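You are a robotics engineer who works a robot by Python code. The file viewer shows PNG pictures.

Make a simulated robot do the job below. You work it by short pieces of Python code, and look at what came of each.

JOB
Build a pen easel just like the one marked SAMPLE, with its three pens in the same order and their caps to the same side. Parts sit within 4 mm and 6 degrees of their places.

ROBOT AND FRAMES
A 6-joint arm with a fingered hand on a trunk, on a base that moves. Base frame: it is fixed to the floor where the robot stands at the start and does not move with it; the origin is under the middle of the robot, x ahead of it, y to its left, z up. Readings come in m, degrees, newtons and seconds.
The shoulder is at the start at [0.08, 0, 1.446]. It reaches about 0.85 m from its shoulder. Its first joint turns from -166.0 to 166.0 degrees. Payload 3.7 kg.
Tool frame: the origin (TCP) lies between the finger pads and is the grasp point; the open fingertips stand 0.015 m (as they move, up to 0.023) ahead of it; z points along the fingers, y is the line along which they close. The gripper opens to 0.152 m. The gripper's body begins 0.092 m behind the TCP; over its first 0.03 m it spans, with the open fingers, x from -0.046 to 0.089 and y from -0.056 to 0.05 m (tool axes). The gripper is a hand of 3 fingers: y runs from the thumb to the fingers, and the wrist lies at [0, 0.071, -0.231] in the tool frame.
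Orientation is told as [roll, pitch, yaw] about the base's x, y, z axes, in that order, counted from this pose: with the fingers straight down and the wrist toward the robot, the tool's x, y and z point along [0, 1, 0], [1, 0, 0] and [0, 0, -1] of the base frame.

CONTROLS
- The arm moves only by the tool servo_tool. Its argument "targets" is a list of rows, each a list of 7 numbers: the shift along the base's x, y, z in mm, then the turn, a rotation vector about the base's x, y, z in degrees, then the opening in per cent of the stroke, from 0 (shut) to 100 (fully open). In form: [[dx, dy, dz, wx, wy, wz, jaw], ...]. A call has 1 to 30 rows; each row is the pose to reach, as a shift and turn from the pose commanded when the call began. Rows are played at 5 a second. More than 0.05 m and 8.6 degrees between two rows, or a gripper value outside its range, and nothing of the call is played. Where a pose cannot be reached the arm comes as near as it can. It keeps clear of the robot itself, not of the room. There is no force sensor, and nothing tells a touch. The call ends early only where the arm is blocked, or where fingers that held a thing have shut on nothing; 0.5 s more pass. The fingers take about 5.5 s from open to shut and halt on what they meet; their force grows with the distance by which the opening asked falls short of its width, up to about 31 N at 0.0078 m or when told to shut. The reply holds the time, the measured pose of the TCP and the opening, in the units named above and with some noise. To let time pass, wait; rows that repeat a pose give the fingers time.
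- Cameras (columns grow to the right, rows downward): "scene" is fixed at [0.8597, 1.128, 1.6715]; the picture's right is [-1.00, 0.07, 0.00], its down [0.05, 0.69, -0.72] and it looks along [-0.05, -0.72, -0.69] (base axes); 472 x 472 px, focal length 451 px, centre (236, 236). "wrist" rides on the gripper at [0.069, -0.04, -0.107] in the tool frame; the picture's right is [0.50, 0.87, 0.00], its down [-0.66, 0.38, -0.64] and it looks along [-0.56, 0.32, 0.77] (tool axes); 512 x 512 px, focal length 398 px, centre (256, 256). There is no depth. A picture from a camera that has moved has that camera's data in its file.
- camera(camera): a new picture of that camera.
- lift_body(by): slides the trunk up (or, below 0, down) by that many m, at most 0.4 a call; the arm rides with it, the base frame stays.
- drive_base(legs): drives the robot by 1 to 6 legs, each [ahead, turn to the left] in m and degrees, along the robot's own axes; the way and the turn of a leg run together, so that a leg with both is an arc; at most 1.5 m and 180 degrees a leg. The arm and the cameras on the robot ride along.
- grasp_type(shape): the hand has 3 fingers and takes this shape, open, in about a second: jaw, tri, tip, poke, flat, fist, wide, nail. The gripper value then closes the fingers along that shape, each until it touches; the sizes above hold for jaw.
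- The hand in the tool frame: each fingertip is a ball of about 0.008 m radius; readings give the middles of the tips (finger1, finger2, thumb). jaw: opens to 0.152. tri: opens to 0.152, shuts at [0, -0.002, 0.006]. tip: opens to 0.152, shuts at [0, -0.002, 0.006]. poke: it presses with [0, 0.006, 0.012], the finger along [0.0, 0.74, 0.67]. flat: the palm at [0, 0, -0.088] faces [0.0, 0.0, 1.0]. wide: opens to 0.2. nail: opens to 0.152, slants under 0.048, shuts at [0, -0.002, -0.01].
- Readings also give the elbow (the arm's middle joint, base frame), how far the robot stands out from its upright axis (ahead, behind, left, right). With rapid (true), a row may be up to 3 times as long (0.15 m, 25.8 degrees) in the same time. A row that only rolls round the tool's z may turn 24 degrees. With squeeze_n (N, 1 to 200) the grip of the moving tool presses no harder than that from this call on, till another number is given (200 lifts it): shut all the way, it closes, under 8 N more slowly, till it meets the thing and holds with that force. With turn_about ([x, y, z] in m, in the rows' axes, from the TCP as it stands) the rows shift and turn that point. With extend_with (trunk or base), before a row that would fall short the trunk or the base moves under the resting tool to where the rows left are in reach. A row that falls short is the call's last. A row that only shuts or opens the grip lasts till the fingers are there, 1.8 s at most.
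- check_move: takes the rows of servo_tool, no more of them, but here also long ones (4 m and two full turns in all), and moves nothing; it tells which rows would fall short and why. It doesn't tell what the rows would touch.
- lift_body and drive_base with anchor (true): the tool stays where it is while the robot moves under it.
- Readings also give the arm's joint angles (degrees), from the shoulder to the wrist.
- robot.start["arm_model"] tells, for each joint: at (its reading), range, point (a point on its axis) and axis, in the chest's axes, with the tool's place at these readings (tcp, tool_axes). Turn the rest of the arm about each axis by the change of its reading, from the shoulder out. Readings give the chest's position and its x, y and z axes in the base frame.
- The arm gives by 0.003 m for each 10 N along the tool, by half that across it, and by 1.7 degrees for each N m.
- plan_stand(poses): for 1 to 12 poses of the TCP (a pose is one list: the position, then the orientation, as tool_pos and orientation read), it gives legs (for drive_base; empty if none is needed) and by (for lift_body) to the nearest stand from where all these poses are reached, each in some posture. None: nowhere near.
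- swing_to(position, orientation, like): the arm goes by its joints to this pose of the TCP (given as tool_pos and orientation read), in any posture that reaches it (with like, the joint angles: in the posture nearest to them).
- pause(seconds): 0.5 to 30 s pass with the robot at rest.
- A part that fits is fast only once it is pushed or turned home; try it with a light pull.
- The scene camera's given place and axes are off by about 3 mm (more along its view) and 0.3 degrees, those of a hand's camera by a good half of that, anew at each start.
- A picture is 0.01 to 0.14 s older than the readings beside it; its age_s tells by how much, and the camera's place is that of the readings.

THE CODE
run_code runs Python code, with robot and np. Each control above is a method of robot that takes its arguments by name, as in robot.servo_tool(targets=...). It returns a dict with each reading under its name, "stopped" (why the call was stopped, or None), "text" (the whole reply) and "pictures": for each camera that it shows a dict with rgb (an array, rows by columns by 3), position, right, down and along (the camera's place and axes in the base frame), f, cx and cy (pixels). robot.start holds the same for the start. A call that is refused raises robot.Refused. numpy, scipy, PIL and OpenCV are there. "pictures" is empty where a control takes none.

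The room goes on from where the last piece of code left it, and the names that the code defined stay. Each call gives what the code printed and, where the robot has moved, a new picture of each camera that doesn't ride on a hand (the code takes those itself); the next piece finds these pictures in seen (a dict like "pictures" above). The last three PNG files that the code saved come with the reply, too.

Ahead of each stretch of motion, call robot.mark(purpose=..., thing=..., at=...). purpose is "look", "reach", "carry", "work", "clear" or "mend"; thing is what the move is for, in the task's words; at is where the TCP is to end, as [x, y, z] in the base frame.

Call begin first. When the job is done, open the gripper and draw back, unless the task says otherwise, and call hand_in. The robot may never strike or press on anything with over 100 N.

Request:
begin()

```text
The code runs in /workdir/runs/start0.
time: 0.0
tool_pos: [0.5294, -0.0873, 0.9233]
orientation: [0.0, 0.1, 0.0]
finger_gap: 0.1519
shape: jaw
fingertips: [[0.0739, 0.0421, 0.0063], [-0.0733, 0.0424, 0.005], [0.0003, -0.0832, 0.0058]]
joint angles: [9.5, 49.6, 0.0, 26.1, -6.8, -115.2, -10.2]
elbow: [0.3587, -0.0478, 1.2524]
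trunk travel left (down, up): [-0.807, 0.033]
robot x, y, heading: [-0.0014, -0.0006, 0.1]
stands out: [0.656, 0.268, 0.304, 0.304]
chest position: [0.0, -0.0011, 1.4459]
chest axes: [[1.0, 0.0, 0.0], [0.0, 1.0, 0.0], [0.0, 0.0, 1.0]]
at 0 s; pictures: scene
```

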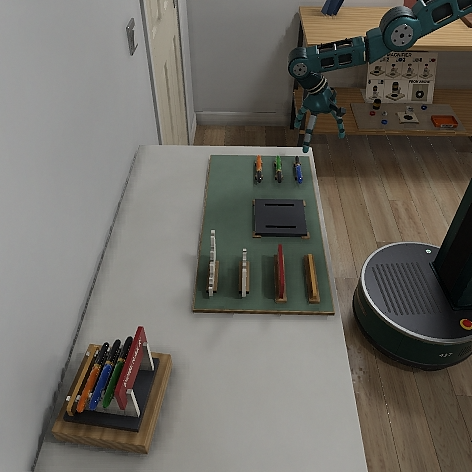

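```python
from PIL import Image
import json
print(robot.start.keys())
print(robot.start['arm_model'])
s=robot.camera(camera='scene'); w=robot.camera(camera='wrist')
print(s['text']); 
S=s['pictures']['scene']; W=w['pictures']['wrist']
for P in (S,W): print({k:v for k,v in P.items() if k!='rgb'})
def crop(P,box,sc,name):
    im=Image.fromarray(P['rgb']).crop(box); im=im.resize((int(im.width*sc),int(im.height*sc)),Image.LANCZOS); im.save(name)
crop(S,(40,310,190,465),7,'a.png'); crop(S,(185,140,345,325),6,'b.png'); crop(W,(0,0,512,512),2,'c.png')
```

```text
dict_keys(['stopped', 'text', 'time', 'tool_pos', 'orientation', 'finger_gap', 'shape', 'fingertips', 'joint angles', 'elbow', 'trunk travel left (down, up)', 'robot x, y, heading', 'stands out', 'chest position', 'chest axes', 'pictures', 'arm_model'])
{'at': [9.54, 49.64, 0.0, 26.08, -6.76, -115.17, -10.22], 'range': [[-164.0, 164.0], [-66.0, 124.0], [0.0, 0.0], [2.0, 147.0], [-164.0, 164.0], [-115.0, 55.0], [-172.0, 172.0]], 'point': [[0.0799, 0.0, 0.0983], [0.0799, 0.0, 0.0001], [0.1569, -0.0129, -0.0662], [0.3588, -0.0468, -0.1943], [0.4303, -0.0588, -0.2489], [0.6004, -0.0874, -0.2928], [0.5554, -0.0874, -0.3464]], 'axis': [[0.0, 0.0, -1.0], [-0.1657, -0.9862, 0.0], [0.0, 0.0, 0.0], [-0.1657, -0.9862, 0.0], [0.9557, -0.1606, -0.2467], [-0.1359, -0.9841, 0.1141], [-0.6427, 0.0, -0.7661]], 'slides': [False, False, False, False, False, False, False], 'tcp': [0.5297, -0.0874, -0.5234], 'tool_axes': [[0.0, 1.0, -0.0001], [1.0, 0.0, 0.0001], [0.0001, -0.0001, -1.0]]}
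taken
{'position': array([0.8597, 1.128 , 1.6715]), 'right': array([-0.9975,  0.0702,  0.    ]), 'down': array([ 0.0487,  0.6924, -0.7198]), 'along': array([-0.0505, -0.7181, -0.6941]), 'f': 450.9, 'cx': 236.0, 'cy': 236.0, 'age_s': 0.089}
{'position': array([ 0.4892, -0.0176,  1.0308]), 'right': array([8.659e-01, 5.001e-01, 2.000e-04]), 'down': array([ 0.3824, -0.6625,  0.6441]), 'along': array([ 0.3222, -0.5578, -0.765 ]), 'f': 397.6, 'cx': 256.0, 'cy': 256.0, 'age_s': 0.091}
at 0 s; pictures: a.png, b.png, c.png
```

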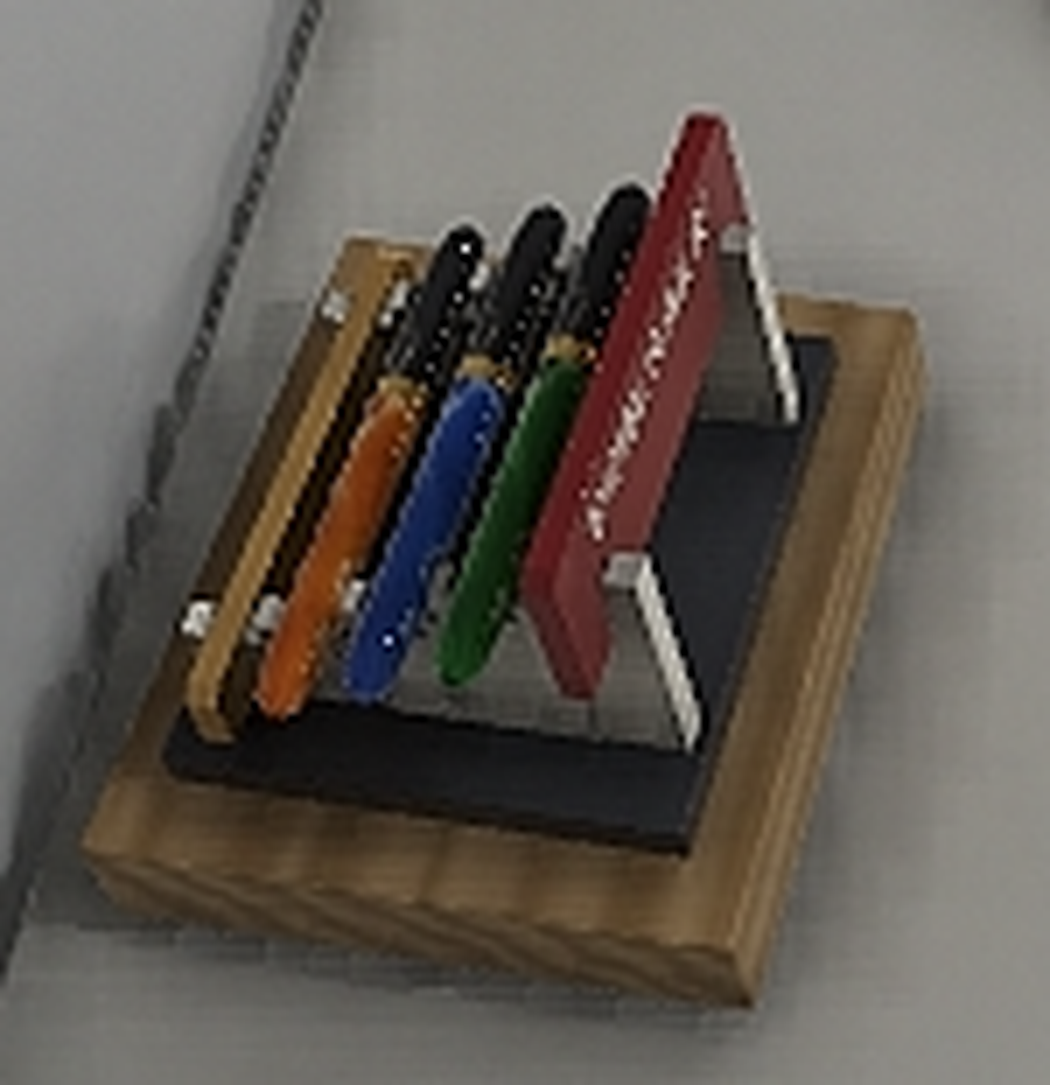

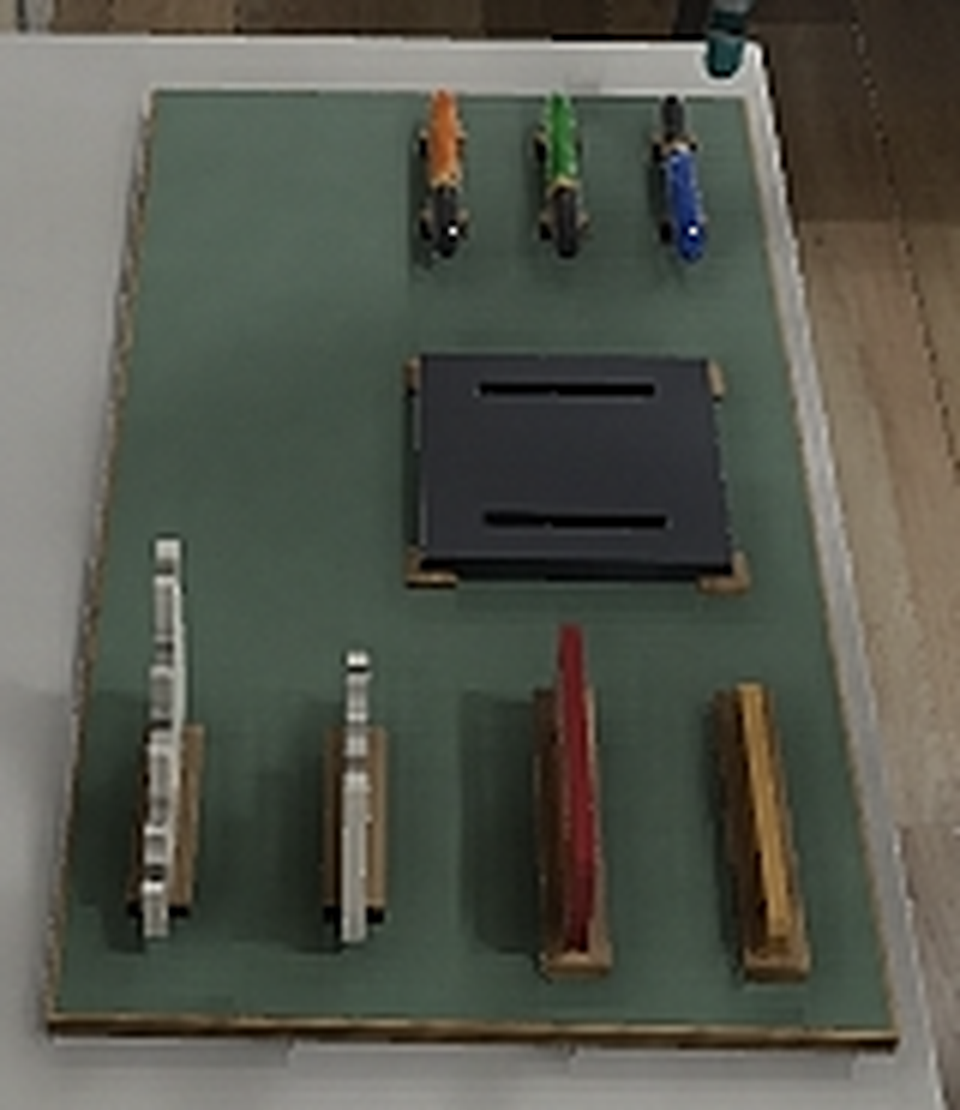

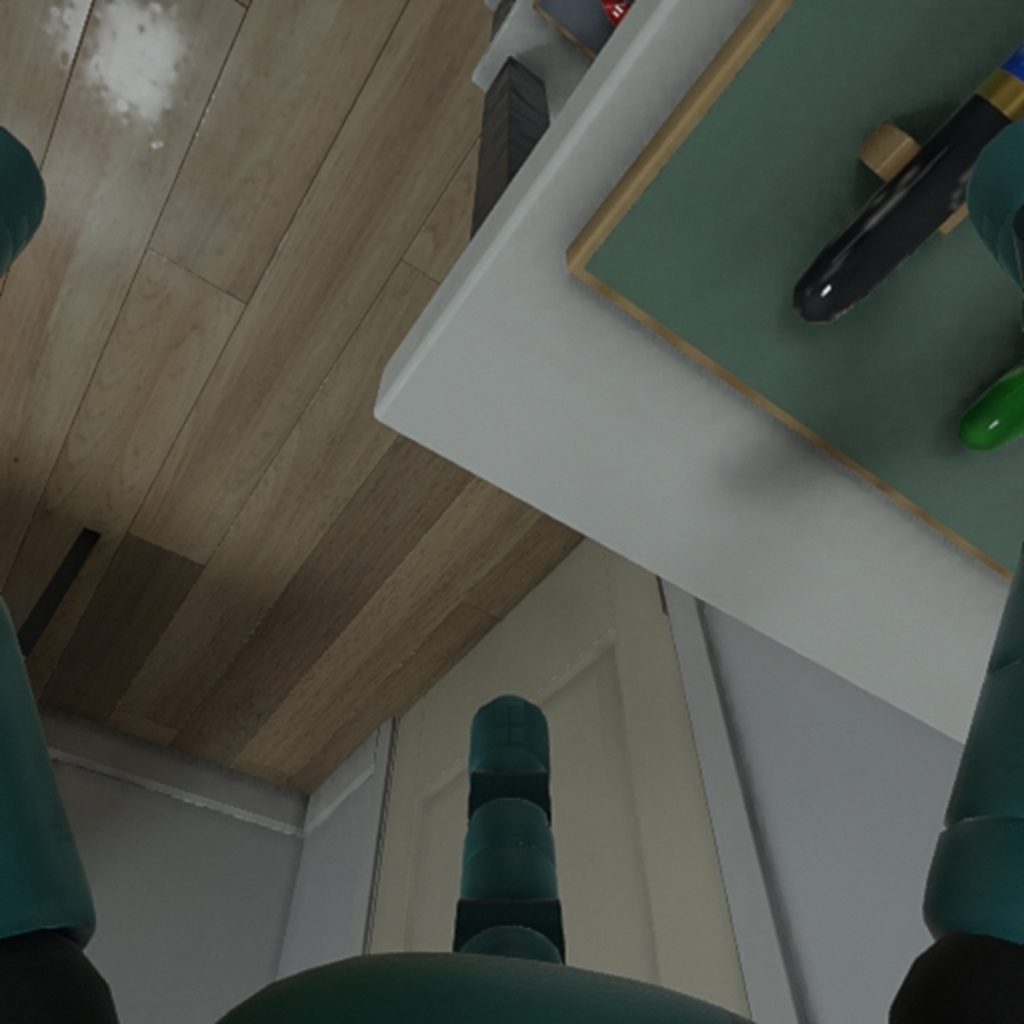

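```python
import cv2
from scipy.spatial.transform import Rotation as Rot
np.set_printoptions(precision=4,suppress=True,linewidth=150)
def ray(P,u,v):
    d=np.array(P['along'])+np.array(P['right'])*(u-P['cx'])/P['f']+np.array(P['down'])*(v-P['cy'])/P['f']
    return np.array(P['position']),d/np.linalg.norm(d)
def onz(P,u,v,z):
    o,d=ray(P,u,v); return o+d*(z-o[2])/d[2]
def onplane(P,u,v,p0,n):
    o,d=ray(P,u,v); return o+d*np.dot(np.array(p0)-o,n)/np.dot(d,n)
def proj(P,X):
    X=np.asarray(X,float)-np.array(P['position']); z=X@np.array(P['along'])
    return np.stack([P['cx']+P['f']*(X@np.array(P['right']))/z,P['cy']+P['f']*(X@np.array(P['down']))/z],-1)
def tri(*obs):
    A=np.zeros((3,3));b=np.zeros(3);rs=[]
    for P,u,v in obs:
        o,d=ray(P,u,v);M=np.eye(3)-np.outer(d,d);A+=M;b+=M@o;rs.append((o,M))
    X=np.linalg.solve(A,b)
    return X,[round(float(np.linalg.norm(M@(X-o)))*1000,2) for o,M in rs]
print(tri((W,287,132),(S,185+747/6,140+97/6)))
print(tri((W,188,206),(S,185+760/6,140+44/6)))
print(tri((W,404,155),(S,185+671/6,140+100/6)))
print(tri((W,485,218),(S,185+557/6,140+97/6)))
ims=[robot.camera(camera='scene')['pictures']['scene']['rgb'].astype(float) for i in range(12)]
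print(np.std(ims,0).mean())
S0=dict(S);S0['rgb']=np.clip(np.mean(ims,0),0,255).astype(np.uint8)
def crop(P,box,sc,name,g=1.0):
    a=(255*(P['rgb']/255.)**g).astype(np.uint8)
    im=Image.fromarray(a).crop(box); im=im.resize((int(im.width*sc),int(im.height*sc)),Image.BICUBIC); im.save(name)
crop(S0,(40,310,190,465),7,'a.png',0.7); crop(S0,(190,190,340,320),7,'b.png',0.7)
```

```text
(array([ 0.5389, -0.0755,  0.8499]), [1.06, 1.06])
(array([ 0.5171, -0.1446,  0.8377]), [1.09, 1.09])
(array([ 0.5853, -0.053 ,  0.8656]), [1.26, 1.26])
(array([ 0.6445, -0.0582,  0.8664]), [0.67, 0.67])
0.7280763095169166
at 0 s; pictures: a.png, b.png
```

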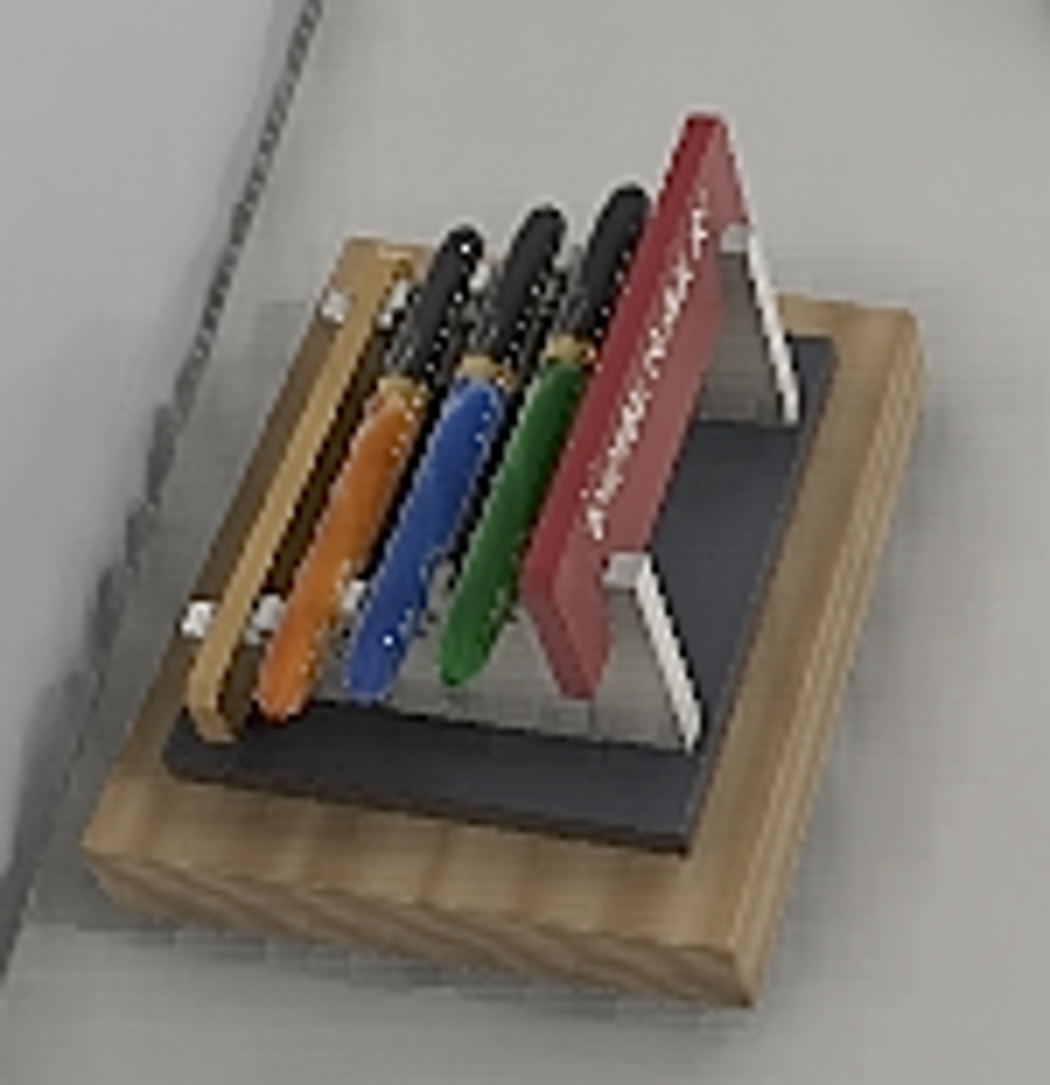

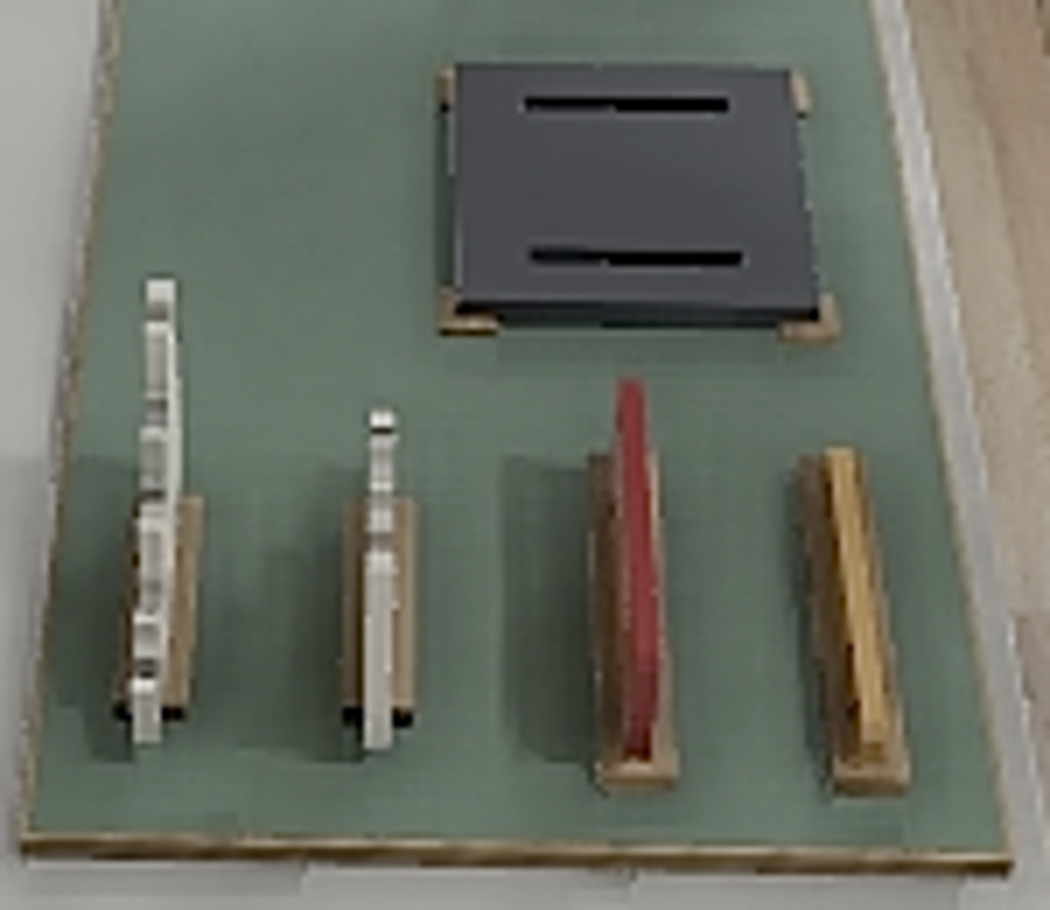

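```python
def B(x,y,z): return onz(S,190+x/7,190+y/7,z)
def A(x,y,z): return onz(S,40+x/7,310+y/7,z)
print('mat',B(22,835,.85),B(1010,852,.85))
print('base',[B(x,y,.865) for x,y in [(455,65),(790,70),(820,308),(457,298)]])
print('slots',[B(x,y,.865) for x,y in [(525,103),(729,105),(530,255),(742,259)]])
print('holders',[B(x,y,.862) for x,y in [(203,497),(187,705),(115,705),(345,502),(415,502),(342,705),(413,708),(590,455),(658,455),(598,780),(678,780),(800,457),(865,457),(832,782),(908,782)]])
print('sample plinth',[A(x,y,.86) for x,y in [(345,237),(915,312),(735,950),(82,845)]])
print('sample base',[A(x,y,.872) for x,y in [(835,340),(688,835),(162,755)]])
print('pens',[onz(S,185+x/6,140+y/6,.868) for x,y in [(442,93),(447,255),(557,93),(568,255),(671,97),(692,262)]])
```

```text
mat [0.9126 0.5079 0.85  ] [0.5979 0.5368 0.85  ]
base [array([0.7372, 0.1489, 0.865 ]), array([0.6034, 0.1614, 0.865 ]), array([0.6168, 0.2991, 0.865 ]), array([0.7502, 0.2843, 0.865 ])]
slots [array([0.7119, 0.1744, 0.865 ]), array([0.6314, 0.1813, 0.865 ]), array([0.7204, 0.2629, 0.865 ]), array([0.6411, 0.2707, 0.865 ])]
holders [array([0.8485, 0.3755, 0.862 ]), array([0.8577, 0.468 , 0.862 ]), array([0.8813, 0.4664, 0.862 ]), array([0.7991, 0.3813, 0.862 ]), array([0.7748, 0.383 , 0.862 ]), array([0.807 , 0.4716, 0.862 ]), array([0.7838, 0.4745, 0.862 ]), array([0.7109, 0.3648, 0.862 ]), array([0.6869, 0.3665, 0.862 ]), array([0.7272, 0.5081, 0.862 ]), array([0.7016, 0.5099, 0.862 ]), array([0.6369, 0.371 , 0.862 ]), array([0.614 , 0.3726, 0.862 ]), array([0.6524, 0.5142, 0.862 ]), array([0.6281, 0.5159, 0.862 ])]
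sample plinth [array([1.1273, 0.5891, 0.86  ]), array([0.9577, 0.6263, 0.86  ]), array([0.9965, 0.8044, 0.86  ]), array([1.1651, 0.7664, 0.86  ])]
sample base [array([0.9787, 0.6411, 0.872 ]), array([1.0084, 0.7799, 0.872 ]), array([1.1452, 0.7497, 0.872 ])]
pens [array([ 0.7044, -0.0628,  0.868 ]), array([0.7168, 0.0765, 0.868 ]), array([ 0.6441, -0.0585,  0.868 ]), array([0.6579, 0.0806, 0.868 ]), array([ 0.585 , -0.0506,  0.868 ]), array([0.5985, 0.0904, 0.868 ])]
at 0 s; pictures: none, as the robot has not moved
```

```python
crop(S0,(272,0,472,472),2.5,'a.png',0.6)
crop(W,(200,0,400,140),5,'b.png',0.6)
AM=robot.start['arm_model']
q0=np.array(AM['at']);PT=np.array(AM['point']);AX=np.array(AM['axis']);RG=np.array(AM['range'])
T0=np.array(AM['tcp']);R0=np.array(AM['tool_axes']).T
Rb=np.array([[0,1,0],[1,0,0],[0,0,-1.]]).T
def ori2R(o): return Rot.from_euler('xyz',o,degrees=True).as_matrix()@Rb
def R2ori(R): return Rot.from_matrix(R@Rb.T).as_euler('xyz',degrees=True)
J=[0,1,3,4,5,6]
def fk(q,full=False):
    R=np.eye(3);t=np.zeros(3);ps=[];axs=[]
    for i in J:
        a=AX[i]/np.linalg.norm(AX[i]); ps.append(R@PT[i]+t); axs.append(R@a)
        Ri=cv2.Rodrigues(a*np.radians(q[i]-q0[i]))[0]
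        t=t+R@(PT[i]-Ri@PT[i]);R=R@Ri
    if full: return R@T0+t,R@R0,np.array(ps),np.array(axs)
    return R@T0+t,R@R0
def ik(p,Rt,q,lim=True,n=60):
    q=np.array(q,float)
    for k in range(n):
        P_,R_,ps,axs=fk(q,True)
        e=np.r_[p-P_,0.2*cv2.Rodrigues(Rt@R_.T)[0].ravel()]
        if np.linalg.norm(e)<1e-5:break
        Jm=np.vstack([np.cross(axs,P_-ps).T,0.2*axs.T])
        d=np.degrees(Jm.T@np.linalg.solve(Jm@Jm.T+1e-5*np.eye(6),e)); m=np.abs(d).max()
        if m>15:d*=15/m
        q[J]+=d
        if lim:q=np.clip(q,RG[:,0],RG[:,1])
    return q,np.linalg.norm(e)
def tochest(p,R,st):
    Rz=Rot.from_euler('z',st[2],degrees=True).as_matrix()
    return Rz.T@(np.array(p)-[st[0],st[1],st[3]]),Rz.T@R
print(onz(S,312,148,.838),onz(S,366,470,.838))
for z in (0.2,0.25,0.3,0.35): print(z,onz(S,360,285,z),onz(S,415,242,z),onz(S,440,342,z))
poses=[[.865,.42,.93,0,0,-5.5],[.79,.43,.93,0,0,-5.5],[.68,.267,.93,0,0,84.5],[.67,.18,.93,0,0,-95.5],[.59,.02,.875,0,0,-5.5],[.71,.01,.875,0,0,174.5],[.63,.44,.89,0,0,-5.5]]
print(robot.plan_stand(poses=poses))
```

```text
[ 0.5162 -0.1388  0.838 ] [0.6155 0.8637 0.838 ]
0.2 [ 0.2509 -0.06    0.2   ] [-0.0726 -0.2961  0.2   ] [0.0239 0.2356 0.2   ]
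0.25 [ 0.2716 -0.0197  0.25  ] [-0.0409 -0.2477  0.25  ] [0.0523 0.2659 0.25  ]
0.3 [0.2923 0.0207 0.3   ] [-0.0093 -0.1993  0.3   ] [0.0807 0.2962 0.3   ]
0.35 [0.313  0.0611 0.35  ] [ 0.0224 -0.1509  0.35  ] [0.1091 0.3266 0.35  ]
{'stopped': None, 'text': 'legs: None\nby: None', 'legs': None, 'by': None, 'pictures': {}}
at 0 s; pictures: scene, a.png, b.png
```

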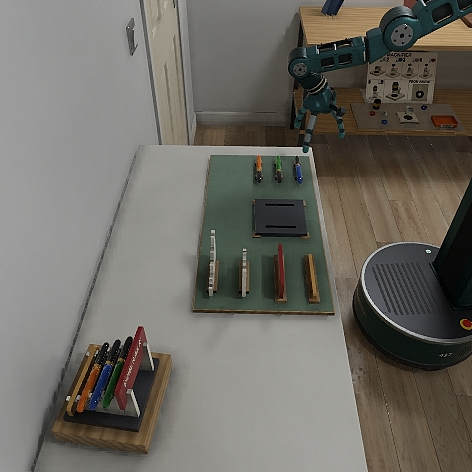

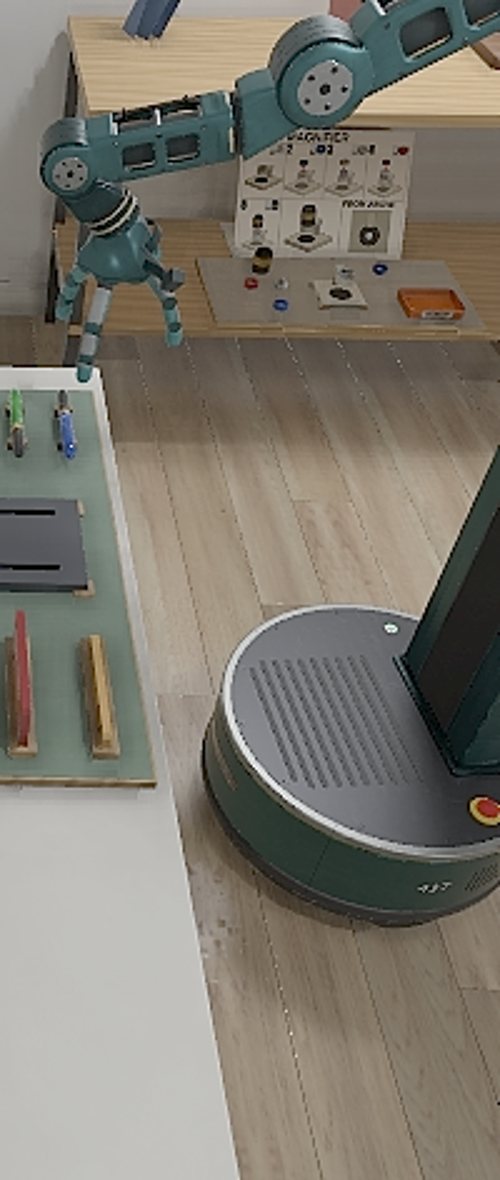

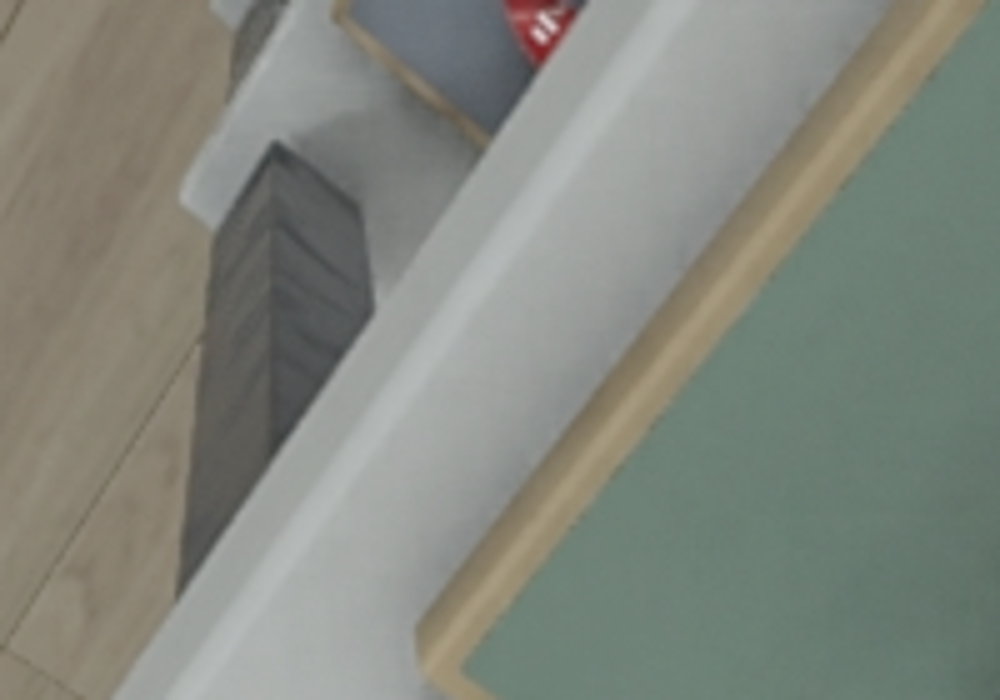

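```python
# analytic-ish IK (spherical wrist)
Wc0=PT[5].copy(); wt=R0.T@(Wc0-T0); print(wt)
SH=PT[1]; L1=np.linalg.norm(PT[3]-SH); L2=np.linalg.norm(Wc0-PT[3]); print(L1,L2)
def elev(v): return np.degrees(np.arctan2(v[2],np.hypot(v[0],v[1])))
e1,e2=elev(PT[3]-SH),elev(Wc0-PT[3]); az0=np.degrees(np.arctan2((Wc0-SH)[1],(Wc0-SH)[0])); print(e1,e2,az0)
def Rax(a,d): return cv2.Rodrigues(np.array(a,float)/np.linalg.norm(a)*np.radians(d))[0]
def wrap(a): return (a+180)%360-180
def sang(u,v,a):
    u=u-a*(u@a);v=v-a*(v@a);return np.degrees(np.arctan2(np.cross(u,v)@a,u@v))
AN=AX/np.maximum(np.linalg.norm(AX,axis=1,keepdims=True),1e-9)
def aik(p,R):
    Wc=p+R@wt; v=Wc-SH; D=np.linalg.norm(v); out=[]
    if D>L1+L2: return out
    a=np.degrees(np.arccos((L1**2+D**2-L2**2)/(2*L1*D))); b=np.degrees(np.arccos((L2**2+D**2-L1**2)/(2*L2*D)))
    for sg in (1,-1):
        q=q0.copy(); q[0]=q0[0]-(np.degrees(np.arctan2(v[1],v[0]))-az0)
        E1=elev(v)-sg*a;E2=elev(v)+sg*b
        q[1]=q0[1]+E1-e1; q[3]=q0[3]+(E2-E1)-(e2-e1)
        R3=Rax(AN[0],q[0]-q0[0])@Rax(AN[1],q[1]-q0[1])@Rax(AN[3],q[3]-q0[3])
        M=R3.T@R@R0.T; z=M@AN[6]
        th=np.degrees(np.arccos(np.clip(z@AN[4],-1,1)))
        for s5 in(-1,1):
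            qq=q.copy();qq[5]=s5*th
            R5=Rax(AN[5],qq[5]-q0[5]); d4=sang(R5@AN[6],z,AN[4]); qq[4]=wrap(q0[4]+d4)
            R6=R5.T@Rax(AN[4],d4).T@M; qq[6]=wrap(q0[6]+sang(AN[5],R6@AN[5],AN[6]))
            out.append(qq)
    return out
def marg(q): return np.min(np.minimum(q-RG[:,0],RG[:,1]-q)[J])
print(aik(T0,R0))
tg={'s1':[.865,.41,.92],'s2':[.79,.44,.92],'slotL':[.68,.267,.92],'slotR':[.67,.18,.92],'red':[.707,.44,.9],'yel':[.633,.44,.88],'blue':[.59,.02,.875],'org':[.71,.01,.875],'easel':[.675,.22,.93]}
def show(st,tg=tg,dz=0):
    print(st)
    for k,p in tg.items():
        s=''
        for y in range(-180,181,10):
            so=[q for q in aik(*tochest(np.array(p)+[0,0,dz],ori2R([0,0,y-5.5]),st)) if marg(q)>1]
            c='.' if not so else ('b' if len(so)>1 else ('n' if so[0][5]<0 else 'f'))
            s+= c.upper() if y%90==0 and c!='.' else ('|' if y%90==0 else c)
        print('%6s'%k,s)
for h in (1.47,1.4,1.33,1.26):
    show([.22,.25,0,h])
```

```text
[-0.      0.0707 -0.2306]
0.3431716917229625 0.2640476661513978
-34.505148667868895 -21.903144729270906 -9.531925195248727
[array([   9.54  ,   49.64  ,    0.    ,   26.08  ,   -6.76  , -115.1655,  -10.22  ]), array([  9.54  ,  49.64  ,   0.    ,  26.08  , 173.2478, 115.1655, 169.7814]), array([   9.54  ,   60.5934,    0.    ,    0.876 ,   -6.2306, -101.0052,   -8.528 ]), array([  9.54  ,  60.5934,   0.    ,   0.876 , 173.7771, 101.0052, 171.4714])]
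[0.22, 0.25, 0, 1.47]
    s1 |........|........|........|........|
    s2 Nnn.nbnnnNn.......|........|...bnnnnN
 slotL N.nnnnnnnNnnn.....|.......nNnnnnnnnnN
 slotR |nnnnnnnnNn.......|......nnNnnnnnnn.|
   red Nnn.nnnnnNnnnnnnn.|.......nNnnnnnnnnN
   yel Nnn..nnnnNnnnnnnnn|.......nNnnnnnnnnN
  blue NnnnnnnnnNn.......|.nnnnnnnNnnnnn.nnN
   org Bnnnnnn..|........|......nnNnnnbn..nB
 easel |nnnnnnnnNn.......|.......nNnnnnnnnn|
[0.22, 0.25, 0, 1.4]
    s1 Nn.nnnnn.|........|........|.....nnnN
    s2 Nn..nnnnnNnnnn....|........|nnnnnnnnN
 slotL N.nnnnnnnN........|........|nnnnnnnnN
 slotR |nnnnnnnn|........|........Nnnnnnnn.|
   red Nnn.nnnnnNnnnnn...|........|nnnnnnnnN
   yel Nnn..nnnnNnnnn....|........|..nnnnnnN
  blue Nnnnnnn..|........|....nnnnNnnnn..nnN
   org NnnnnnnnnNnn......|.nnnnnnnNnnnnn..nN
 easel |nnnnnnnn|........|........|nnnnnnnn|
[0.22, 0.25, 0, 1.33]
    s1 Nn.nnnnnnNb.......|........|...nnnnnN
    s2 Nn..nnnnnNnnnn....|......n.|nnnnnnnnN
 slotL |.nnnnnn.|........|........|..nnnnnn|
 slotR |nnnnnn..|........|........|.nnnnnn.|
   red Nnn.nnnnnNnn......|........|...nnnnnN
   yel Nnn..nnnnNnn......|........|....nnnnN
  blue Nnnnn....|........|......nnNnnnn..nnN
   org Nnnnnnnn.|........|.....nnnNnnnnn..nN
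 easel |.nnnnn..|........|........|..nnnnnn|
[0.22, 0.25, 0, 1.26]
    s1 Nn..nnnnnNnn......|........|.nnnnnnnN
    s2 Nn..nnnnnNnn......|........|..nnnnnnN
 slotL |..nnn...|........|........|.....nnn|
 slotR |nnn.....|........|........|....nnn.|
   red Nn...nnnnNn.......|........|....nnnnN
   yel Nnn..nnnnN........|........|......nnN
  blue Nnn......|........|........Nnnnn..nnN
   org Nnnnnn...|........|.......nNnnnnn..nN
 easel |.nn.....|........|........|.....nn.|
at 0 s; pictures: none, as the robot has not moved
```

```python
def rect(P,o,u,v,ur,vr,res,name=None,g=0.7,grid=None):
    us=np.arange(ur[0],ur[1],res);vs=np.arange(vr[1],vr[0],-res)
    X=np.array(o)+us[None,:,None]*np.array(u)+vs[:,None,None]*np.array(v)
    m=proj(P,X).astype(np.float32)-0.5
    im=cv2.remap(P['rgb'],m[...,0],m[...,1],cv2.INTER_CUBIC)
    im=(255*(im/255.)**g).astype(np.uint8)
    if grid:
        ov=im.copy()
        for a in np.arange(np.ceil(ur[0]/grid)*grid,ur[1],grid):
            x=int(round((a-ur[0])/res));cv2.line(ov,(x,0),(x,im.shape[0]),(0,255,255),1)
        for a in np.arange(np.ceil(vr[0]/grid)*grid,vr[1],grid):
            y=int(round((vr[1]-a)/res));cv2.line(ov,(0,y),(im.shape[1],y),(0,255,255),1)
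        im=cv2.addWeighted(im,.75,ov,.25,0)
        for a in np.arange(np.ceil(ur[0]/grid)*grid,ur[1],grid):
            cv2.putText(im,'%d'%round(a*1000),(int((a-ur[0])/res)+2,12),0,.4,(255,255,0),1)
        for a in np.arange(np.ceil(vr[0]/grid)*grid,vr[1],grid):
            cv2.putText(im,'%d'%round(a*1000),(0,int((vr[1]-a)/res)-2),0,.4,(255,255,0),1)
    if name: Image.fromarray(im).save(name)
    return im
a=np.radians(-12.2); sx=np.array([np.cos(a),np.sin(a),0]); sy=np.array([-np.sin(a),np.cos(a),0])
rect(S0,np.array([.9935,.7105,0])+sx*.017,-sy,[0,0,1],(-.1,.1),(.84,1.0),.0004,'a.png')
def hr(p,yaw,sh):
    ok=[]
    for h in np.arange(1.2,1.56,.01):
        so=[q for q in aik(*tochest(p,ori2R([0,0,yaw-5.5]),[sh[0]-.08,sh[1],0,h]))[:1] if marg(q)>0 and q[3]>22]
        if so: ok.append(h)
    return '%4d:%.2f-%.2f'%(yaw,min(ok),max(ok)) if ok else '%4d:    -    '%yaw
for sh in [(.29,.12),(.29,.2),(.29,.3),(.3,.4)]:
    print(sh)
    for k,p in tg.items():
        ys=(-150,-90,-30,30,90,150) if k.startswith('slot') else (-120,-60,0,60,120,180)
        print('%6s'%k,' '.join(hr(p,y,sh) for y in ys))
```

```text
(0.29, 0.12)
    s1 -120:1.20-1.31  -60:    -        0:    -       60:    -      120:    -      180:1.20-1.30
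    s2 -120:1.20-1.44  -60:1.20-1.29    0:    -       60:    -      120:    -      180:1.20-1.42
 slotL -150:    -      -90:1.28-1.56  -30:1.47-1.54   30:1.50-1.50   90:1.46-1.55  150:1.26-1.56
 slotR -150:1.23-1.56  -90:1.34-1.56  -30:1.51-1.56   30:1.53-1.55   90:1.44-1.56  150:1.26-1.56
   red -120:1.20-1.52  -60:1.20-1.45    0:    -       60:    -      120:1.29-1.39  180:1.20-1.50
   yel -120:1.20-1.56  -60:1.22-1.51    0:1.39-1.42   60:    -      120:1.35-1.45  180:1.20-1.54
  blue -120:1.32-1.56  -60:1.50-1.56    0:1.52-1.56   60:1.44-1.56  120:1.25-1.56  180:1.22-1.56
   org -120:1.24-1.54  -60:1.42-1.47    0:1.43-1.44   60:1.38-1.49  120:1.20-1.56  180:1.27-1.56
 easel -120:1.25-1.56  -60:1.43-1.56    0:1.52-1.54   60:1.51-1.56  120:1.36-1.56  180:1.24-1.56
(0.29, 0.2)
    s1 -120:1.20-1.39  -60:    -        0:    -       60:    -      120:    -      180:1.20-1.40
    s2 -120:1.20-1.50  -60:1.21-1.38    0:    -       60:    -      120:1.22-1.37  180:1.20-1.49
 slotL -150:1.23-1.56  -90:1.33-1.56  -30:1.50-1.55   30:1.52-1.53   90:1.44-1.56  150:1.25-1.56
 slotR -150:1.24-1.56  -90:1.39-1.56  -30:1.52-1.56   30:1.53-1.56   90:1.40-1.56  150:1.25-1.56
   red -120:1.20-1.56  -60:1.28-1.50    0:1.40-1.40   60:    -      120:1.32-1.48  180:1.20-1.56
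   yel -120:1.20-1.56  -60:1.29-1.55    0:1.45-1.48   60:1.46-1.47  120:1.37-1.52  180:1.20-1.56
  blue -120:1.35-1.56  -60:1.49-1.55    0:1.50-1.54   60:1.38-1.56  120:1.22-1.56  180:1.21-1.56
   org -120:1.25-1.50  -60:1.40-1.42    0:1.40-1.40   60:1.33-1.47  120:1.20-1.55  180:1.20-1.56
 easel -120:1.28-1.56  -60:1.47-1.56    0:1.54-1.55   60:1.51-1.56  120:1.33-1.56  180:1.36-1.56
(0.29, 0.3)
    s1 -120:1.20-1.43  -60:    -        0:    -       60:    -      120:1.20-1.34  180:1.20-1.46
    s2 -120:1.20-1.53  -60:1.31-1.43    0:    -       60:    -      120:1.24-1.47  180:1.20-1.55
 slotL -150:1.24-1.56  -90:1.39-1.56  -30:1.52-1.55   30:1.52-1.55   90:1.39-1.56  150:1.24-1.56
 slotR -150:1.25-1.56  -90:1.43-1.56  -30:1.51-1.53   30:1.50-1.55   90:1.34-1.56  150:1.23-1.56
   red -120:1.20-1.56  -60:1.36-1.53    0:1.45-1.46   60:1.45-1.47  120:1.31-1.54  180:1.20-1.56
   yel -120:1.21-1.56  -60:1.37-1.56    0:1.49-1.53   60:1.49-1.53  120:1.35-1.56  180:1.21-1.56
  blue -120:1.36-1.53  -60:1.46-1.47    0:1.45-1.48   60:1.30-1.55  120:1.20-1.56  180:1.20-1.56
   org -120:1.24-1.42  -60:    -        0:    -       60:1.24-1.42  120:1.20-1.50  180:1.20-1.51
 easel -120:1.31-1.56  -60:1.50-1.56    0:1.53-1.54   60:1.48-1.56  120:1.28-1.56  180:1.47-1.56
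(0.3, 0.4)
    s1 -120:1.20-1.45  -60:1.24-1.25    0:    -       60:    -      120:1.20-1.42  180:1.38-1.49
    s2 -120:1.20-1.55  -60:1.37-1.46    0:    -       60:1.40-1.42  120:1.23-1.52  180:1.25-1.56
 slotL -150:1.25-1.56  -90:1.43-1.56  -30:1.51-1.53   30:1.50-1.54   90:1.33-1.56  150:1.22-1.56
 slotR -150:1.25-1.56  -90:1.44-1.53  -30:1.48-1.49   30:1.46-1.52   90:1.27-1.56  150:1.54-1.56
   red -120:1.23-1.56  -60:1.42-1.54    0:1.49-1.50   60:1.47-1.52  120:1.29-1.56  180:1.25-1.56
   yel -120:1.25-1.56  -60:1.44-1.56    0:1.52-1.56   60:1.49-1.56  120:1.31-1.56  180:1.23-1.56
  blue -120:1.34-1.44  -60:    -        0:1.38-1.40   60:1.21-1.49  120:1.20-1.55  180:1.20-1.52
   org -120:1.20-1.27  -60:    -        0:    -       60:1.20-1.33  120:1.20-1.44  180:1.20-1.42
 easel -120:1.35-1.56  -60:1.50-1.53    0:1.51-1.52   60:1.42-1.56  120:1.24-1.56  180:1.22-1.56
at 0 s; pictures: a.png
```

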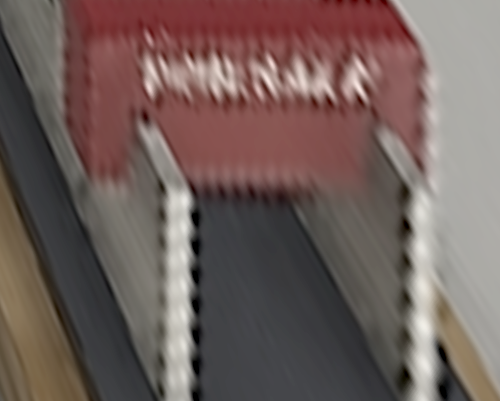

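```python
print('side1 top',[onplane(S,213,231,[0,y,0],[0,1,0]) for y in (.34,.35,.36,.38)])
p=A(695,748,.872);print(p,onplane(S,40+640/7,310+565/7,p,sy))
from scipy.spatial.transform import Slerp
from scipy.interpolate import PchipInterpolator
PICS={'w0':W}
class C: pass
def sync(r):
    C.p=np.array(r['tool_pos'],float);C.R=ori2R(r['orientation']);C.r=r
sync(robot.start);C.jaw=100
def Ry_(yaw,tilt=(0,0,0)): return Rot.from_rotvec(tilt,degrees=True).as_matrix()@ori2R([0,0,yaw])
def split(R,near):
    z=R[:,2]; ax=np.cross([0,0,-1.],z); s=np.linalg.norm(ax)
    t=np.zeros(3) if s<1e-9 else ax/s*np.degrees(np.arctan2(s,-z[2]))
    y=R2ori(Rot.from_rotvec(-t,degrees=True).as_matrix()@R)[2]
    return near+wrap(y-near),t
C.yaw=0
def path(wps,step=.035,astep=7.5,ease=True):
    """wps: (pos,yaw,tilt_xy or None,jaw or None); smooth path through them"""
    y0,t0=split(C.R,C.yaw); K=[np.r_[C.p,y0,t0[:2],C.jaw]]
    for w in wps:
        w=list(w)+[None]*(4-len(w))
        K.append(np.r_[w[0],w[1],(0,0) if w[2] is None else w[2][:2],K[-1][6] if w[3] is None else w[3]])
    K=np.array(K,float)
    def cost(D): return np.maximum(np.linalg.norm(D[:,:3],axis=1)/step,np.linalg.norm(D[:,3:6],axis=1)/astep)
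    t=np.r_[0,np.cumsum(np.maximum(cost(np.diff(K,axis=0)),1e-3))]
    f=PchipInterpolator(t,K); tt=np.linspace(0,t[-1],600); s=np.r_[0,np.cumsum(cost(np.diff(f(tt),axis=0))+1e-9)]
    n=max(1,int(np.ceil(s[-1]-1e-3)))
    w=np.ones(n)
    if ease and n>1: w=np.r_[.5,np.ones(n-1),.5]
    return f(np.interp(np.cumsum(w)/w.sum()*s[-1],s,tt))
def rows(Kp):
    return [[float(v) for v in np.r_[(k[:3]-C.p)*1000,Rot.from_matrix(Ry_(k[3],(k[4],k[5],0))@C.R.T).as_rotvec(degrees=True),np.clip(k[6],0,100)]] for k in Kp]
def stand():
    r=C.r; return list(r['robot x, y, heading'])+[r['chest position'][2]]
def chk(Kp,st=None,real=True):
    st=st or stand()
    for k in Kp:
        so=aik(*tochest(k[:3],Ry_(k[3],(k[4],k[5],0)),st))
        print(np.round(k,3), (np.round(so[0][J]),round(marg(so[0]),1)) if so else None)
    if real: print(robot.check_move(targets=rows(Kp))['text'])
def brief(r):
    print('t',r['time'],'stop',r['stopped'],'pos',r['tool_pos'],'ori',r['orientation'],'gap',r['finger_gap'],'q',r['joint angles'],'chest',r['chest position']);print('  tips',r['fingertips'])
def go(Kp,**kw):
    r=robot.servo_tool(targets=rows(Kp),**kw); k=Kp[-1]
    C.p=k[:3].copy();C.R=Ry_(k[3],(k[4],k[5],0));C.yaw=k[3];C.jaw=k[6];C.r=r
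    brief(r); print('  err mm',(np.array(r['tool_pos'])-C.p)*1000)
    if r['stopped']: print(r['text'])
    return r
def snap(name,n=8):
    L=[robot.camera(camera='wrist')['pictures']['wrist'] for i in range(n+1)][1:]
    P=dict(L[-1]);P['rgb']=np.mean([l['rgb'] for l in L],0).round().astype(np.uint8)
    for k in('position','right','down','along'):P[k]=np.mean([l[k] for l in L],0)
    P['sd']=np.std([l['position'] for l in L],0);P['cmd']=(C.p.copy(),C.R.copy());P['r']={k:v for k,v in C.r.items() if k!='pictures'}
    PICS[name]=P;return P
Kp=path([([.525,-.03,.945],50),([.51,.06,1.005],95)])
chk(Kp)
def simlegs(legs,s=(0,0,0)):
    x,y,h=s;out=[]
    for d,t in legs:
        for i in range(50):
            h+=t/100;x+=d/50*np.cos(np.radians(h));y+=d/50*np.sin(np.radians(h));h+=t/100;out.append((x,y,h))
    return np.array(out)
from scipy.optimize import least_squares
so=least_squares(lambda v:simlegs([[v[0],v[1]],[v[0],-v[1]-5]])[-1,:2]-[.24,.37],[.25,110]);print(so.x)
so=least_squares(lambda v:simlegs([[.1,v[1]],[v[0],0],[.1,-v[1]-5]])[-1,:2]-[.24,.37],[.25,70]);print(so.x)
```

```text
side1 top [array([0.8595, 0.34  , 0.9302]), array([0.8595, 0.35  , 0.9396]), array([0.8595, 0.36  , 0.949 ]), array([0.8595, 0.38  , 0.9678])]
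[1.0086 0.7575 0.872 ] [1.0069 0.7579 0.9704]
[  0.529  -0.085   0.923   3.654   0.      0.089 100.   ] (array([   9.,   49.,   27.,   -9., -115.,  -13.]), np.float64(-0.3))
[  0.529  -0.078   0.925  10.962   0.      0.067 100.   ] (array([   7.,   47.,   32.,  -13., -117.,  -20.]), np.float64(-2.1))
[  0.529  -0.071   0.927  18.269   0.      0.047 100.   ] (array([   5.,   45.,   37.,  -17., -119.,  -27.]), np.float64(-3.6))
[  0.528  -0.063   0.93   25.577   0.      0.03  100.   ] (array([   4.,   43.,   43.,  -21., -120.,  -34.]), np.float64(-4.6))
[  0.527  -0.054   0.934  32.885   0.      0.015 100.   ] (array([   2.,   40.,   48.,  -25., -120.,  -41.]), np.float64(-5.2))
[  0.526  -0.044   0.939  40.192   0.      0.005 100.   ] (array([  -0.,   38.,   52.,  -29., -120.,  -48.]), np.float64(-5.3))
[  0.525  -0.034   0.943  47.5     0.      0.    100.   ] (array([  -2.,   37.,   57.,  -32., -120.,  -55.]), np.float64(-4.9))
[  0.524  -0.023   0.949  54.808   0.      0.    100.   ] (array([  -4.,   35.,   61.,  -35., -119.,  -62.]), np.float64(-4.2))
[  0.522  -0.01    0.956  62.115   0.      0.    100.   ] (array([  -6.,   33.,   66.,  -37., -119.,  -68.]), np.float64(-3.6))
[  0.52    0.004   0.965  69.423   0.      0.    100.   ] (array([  -8.,   32.,   71.,  -39., -118.,  -75.]), np.float64(-3.0))
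[  0.518   0.018   0.975  76.731   0.      0.    100.   ] (array([ -11.,   30.,   75.,  -41., -117.,  -82.]), np.float64(-2.4))
[  0.515   0.034   0.986  84.038   0.      0.    100.   ] (array([ -13.,   29.,   80.,  -43., -117.,  -88.]), np.float64(-1.7))
[  0.512   0.051   0.999  91.346   0.      0.    100.   ] (array([ -16.,   28.,   84.,  -44., -116.,  -94.]), np.float64(-1.1))
[  0.51    0.06    1.005  95.      0.      0.    100.   ] (array([ -17.,   28.,   86.,  -44., -116.,  -97.]), np.float64(-0.7))
would fall short: row 2, 3, 4, 5, 6, 7, 8, 9, 10, 11, 12, 13, 14 (row 2: joint 5 at its end (1 is at the shoulder); short by 0.004 m and 4.0 degrees; no clear posture reaches the last pose from here; it does with the tool turned by [-15.0, -1.0, 0.0] degrees about the base axes; with extend_with the robot looks for a place from which the rows are in reach)
fingertips at the last pose, as now bent (base frame): [[0.434, 0.095, 0.999], [0.579, 0.108, 0.999], [0.518, -0.024, 0.998]]
[  0.2659 116.5408]
[ 0.278  71.8027]
at 0 s; pictures: scene
```

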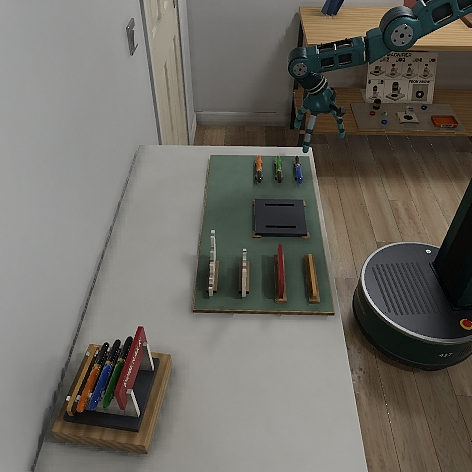

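```python
Kp=path([([.545,-.01,.975],50,(0,-13)),([.55,.09,1.035],110)])
chk(Kp,real=False)
t=robot.check_move(targets=rows(Kp))['text'];print(t)
if 'would fall short: row' not in t:
    robot.mark(purpose='reach',thing='far side panel of the easel',at=[.55,.09,1.035])
    go(Kp);P=snap('w1');print(P['sd']);crop(P,(0,0,512,512),2,'c.png',.7)
```

```text
[  0.531  -0.082   0.927   3.223   0.     -1.422 100.   ] (array([   9.,   46.,   35.,   -8., -119.,  -13.]), np.float64(-3.8))
[  0.533  -0.073   0.934   9.759   0.     -4.263 100.   ] (array([   7.,   41.,   47.,  -12., -122.,  -20.]), np.float64(-7.3))
[  0.536  -0.063   0.94   16.42    0.     -6.797 100.   ] (array([   5.,   38.,   56.,  -16., -124.,  -26.]), np.float64(-8.6))
[  0.538  -0.052   0.947  23.206   0.     -8.974 100.   ] (array([   3.,   35.,   62.,  -19., -124.,  -32.]), np.float64(-8.8))
[  0.541  -0.041   0.955  30.11    0.    -10.739 100.   ] (array([   1.,   33.,   68.,  -23., -123.,  -38.]), np.float64(-8.4))
[  0.543  -0.03    0.962  37.118   0.    -12.033 100.   ] (array([  -1.,   32.,   72.,  -27., -123.,  -44.]), np.float64(-7.6))
[  0.544  -0.019   0.969  44.202   0.    -12.801 100.   ] (array([  -4.,   30.,   75.,  -30., -122.,  -50.]), np.float64(-6.5))
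[  0.545  -0.008   0.976  51.325   0.    -12.995 100.   ] (array([  -6.,   30.,   77.,  -34., -120.,  -56.]), np.float64(-5.3))
[  0.546   0.004   0.984  58.449   0.    -12.783 100.   ] (array([  -8.,   29.,   79.,  -36., -119.,  -62.]), np.float64(-4.0))
[  0.547   0.015   0.991  65.556   0.    -12.245 100.   ] (array([ -10.,   29.,   81.,  -39., -118.,  -68.]), np.float64(-2.6))
[  0.548   0.027   0.998  72.628   0.    -11.362 100.   ] (array([ -12.,   29.,   82.,  -41., -116.,  -74.]), np.float64(-1.1))
[  0.548   0.038   1.005  79.646   0.    -10.119 100.   ] (array([ -14.,   30.,   83.,  -43., -115.,  -80.]), np.float64(0.5))
[  0.549   0.05    1.012  86.588   0.     -8.509 100.   ] (array([ -15.,   30.,   83.,  -44., -113.,  -86.]), np.float64(2.0))
[  0.55    0.062   1.019  93.434   0.     -6.529 100.   ] (array([ -17.,   31.,   83.,  -44., -112.,  -92.]), np.float64(3.4))
[  0.55    0.073   1.025 100.164   0.     -4.183 100.   ] (array([ -18.,   32.,   82.,  -44., -110.,  -98.]), np.float64(4.6))
[  0.55    0.084   1.032 106.758   0.     -1.48  100.   ] (array([ -19.,   34.,   81.,  -43., -109., -105.]), np.float64(5.7))
[  0.55    0.09    1.035 110.      0.      0.    100.   ] (array([ -19.,   35.,   81.,  -43., -109., -107.]), np.float64(6.2))
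would fall short: row 1, 2, 3, 4, 5, 6, 7, 8, 9, 10, 11, 12, 13, 14, 15, 16, 17 (row 1: joint 5 at its end (1 is at the shoulder); short by 0.005 m and 3.0 degrees; another posture of the arm reaches the last pose; with extend_with the robot looks for a place from which the rows are in reach)
fingertips at the last pose, as now bent (base frame): [[0.467, 0.104, 1.029], [0.605, 0.154, 1.029], [0.579, 0.011, 1.028]]
at 0 s; pictures: scene
```

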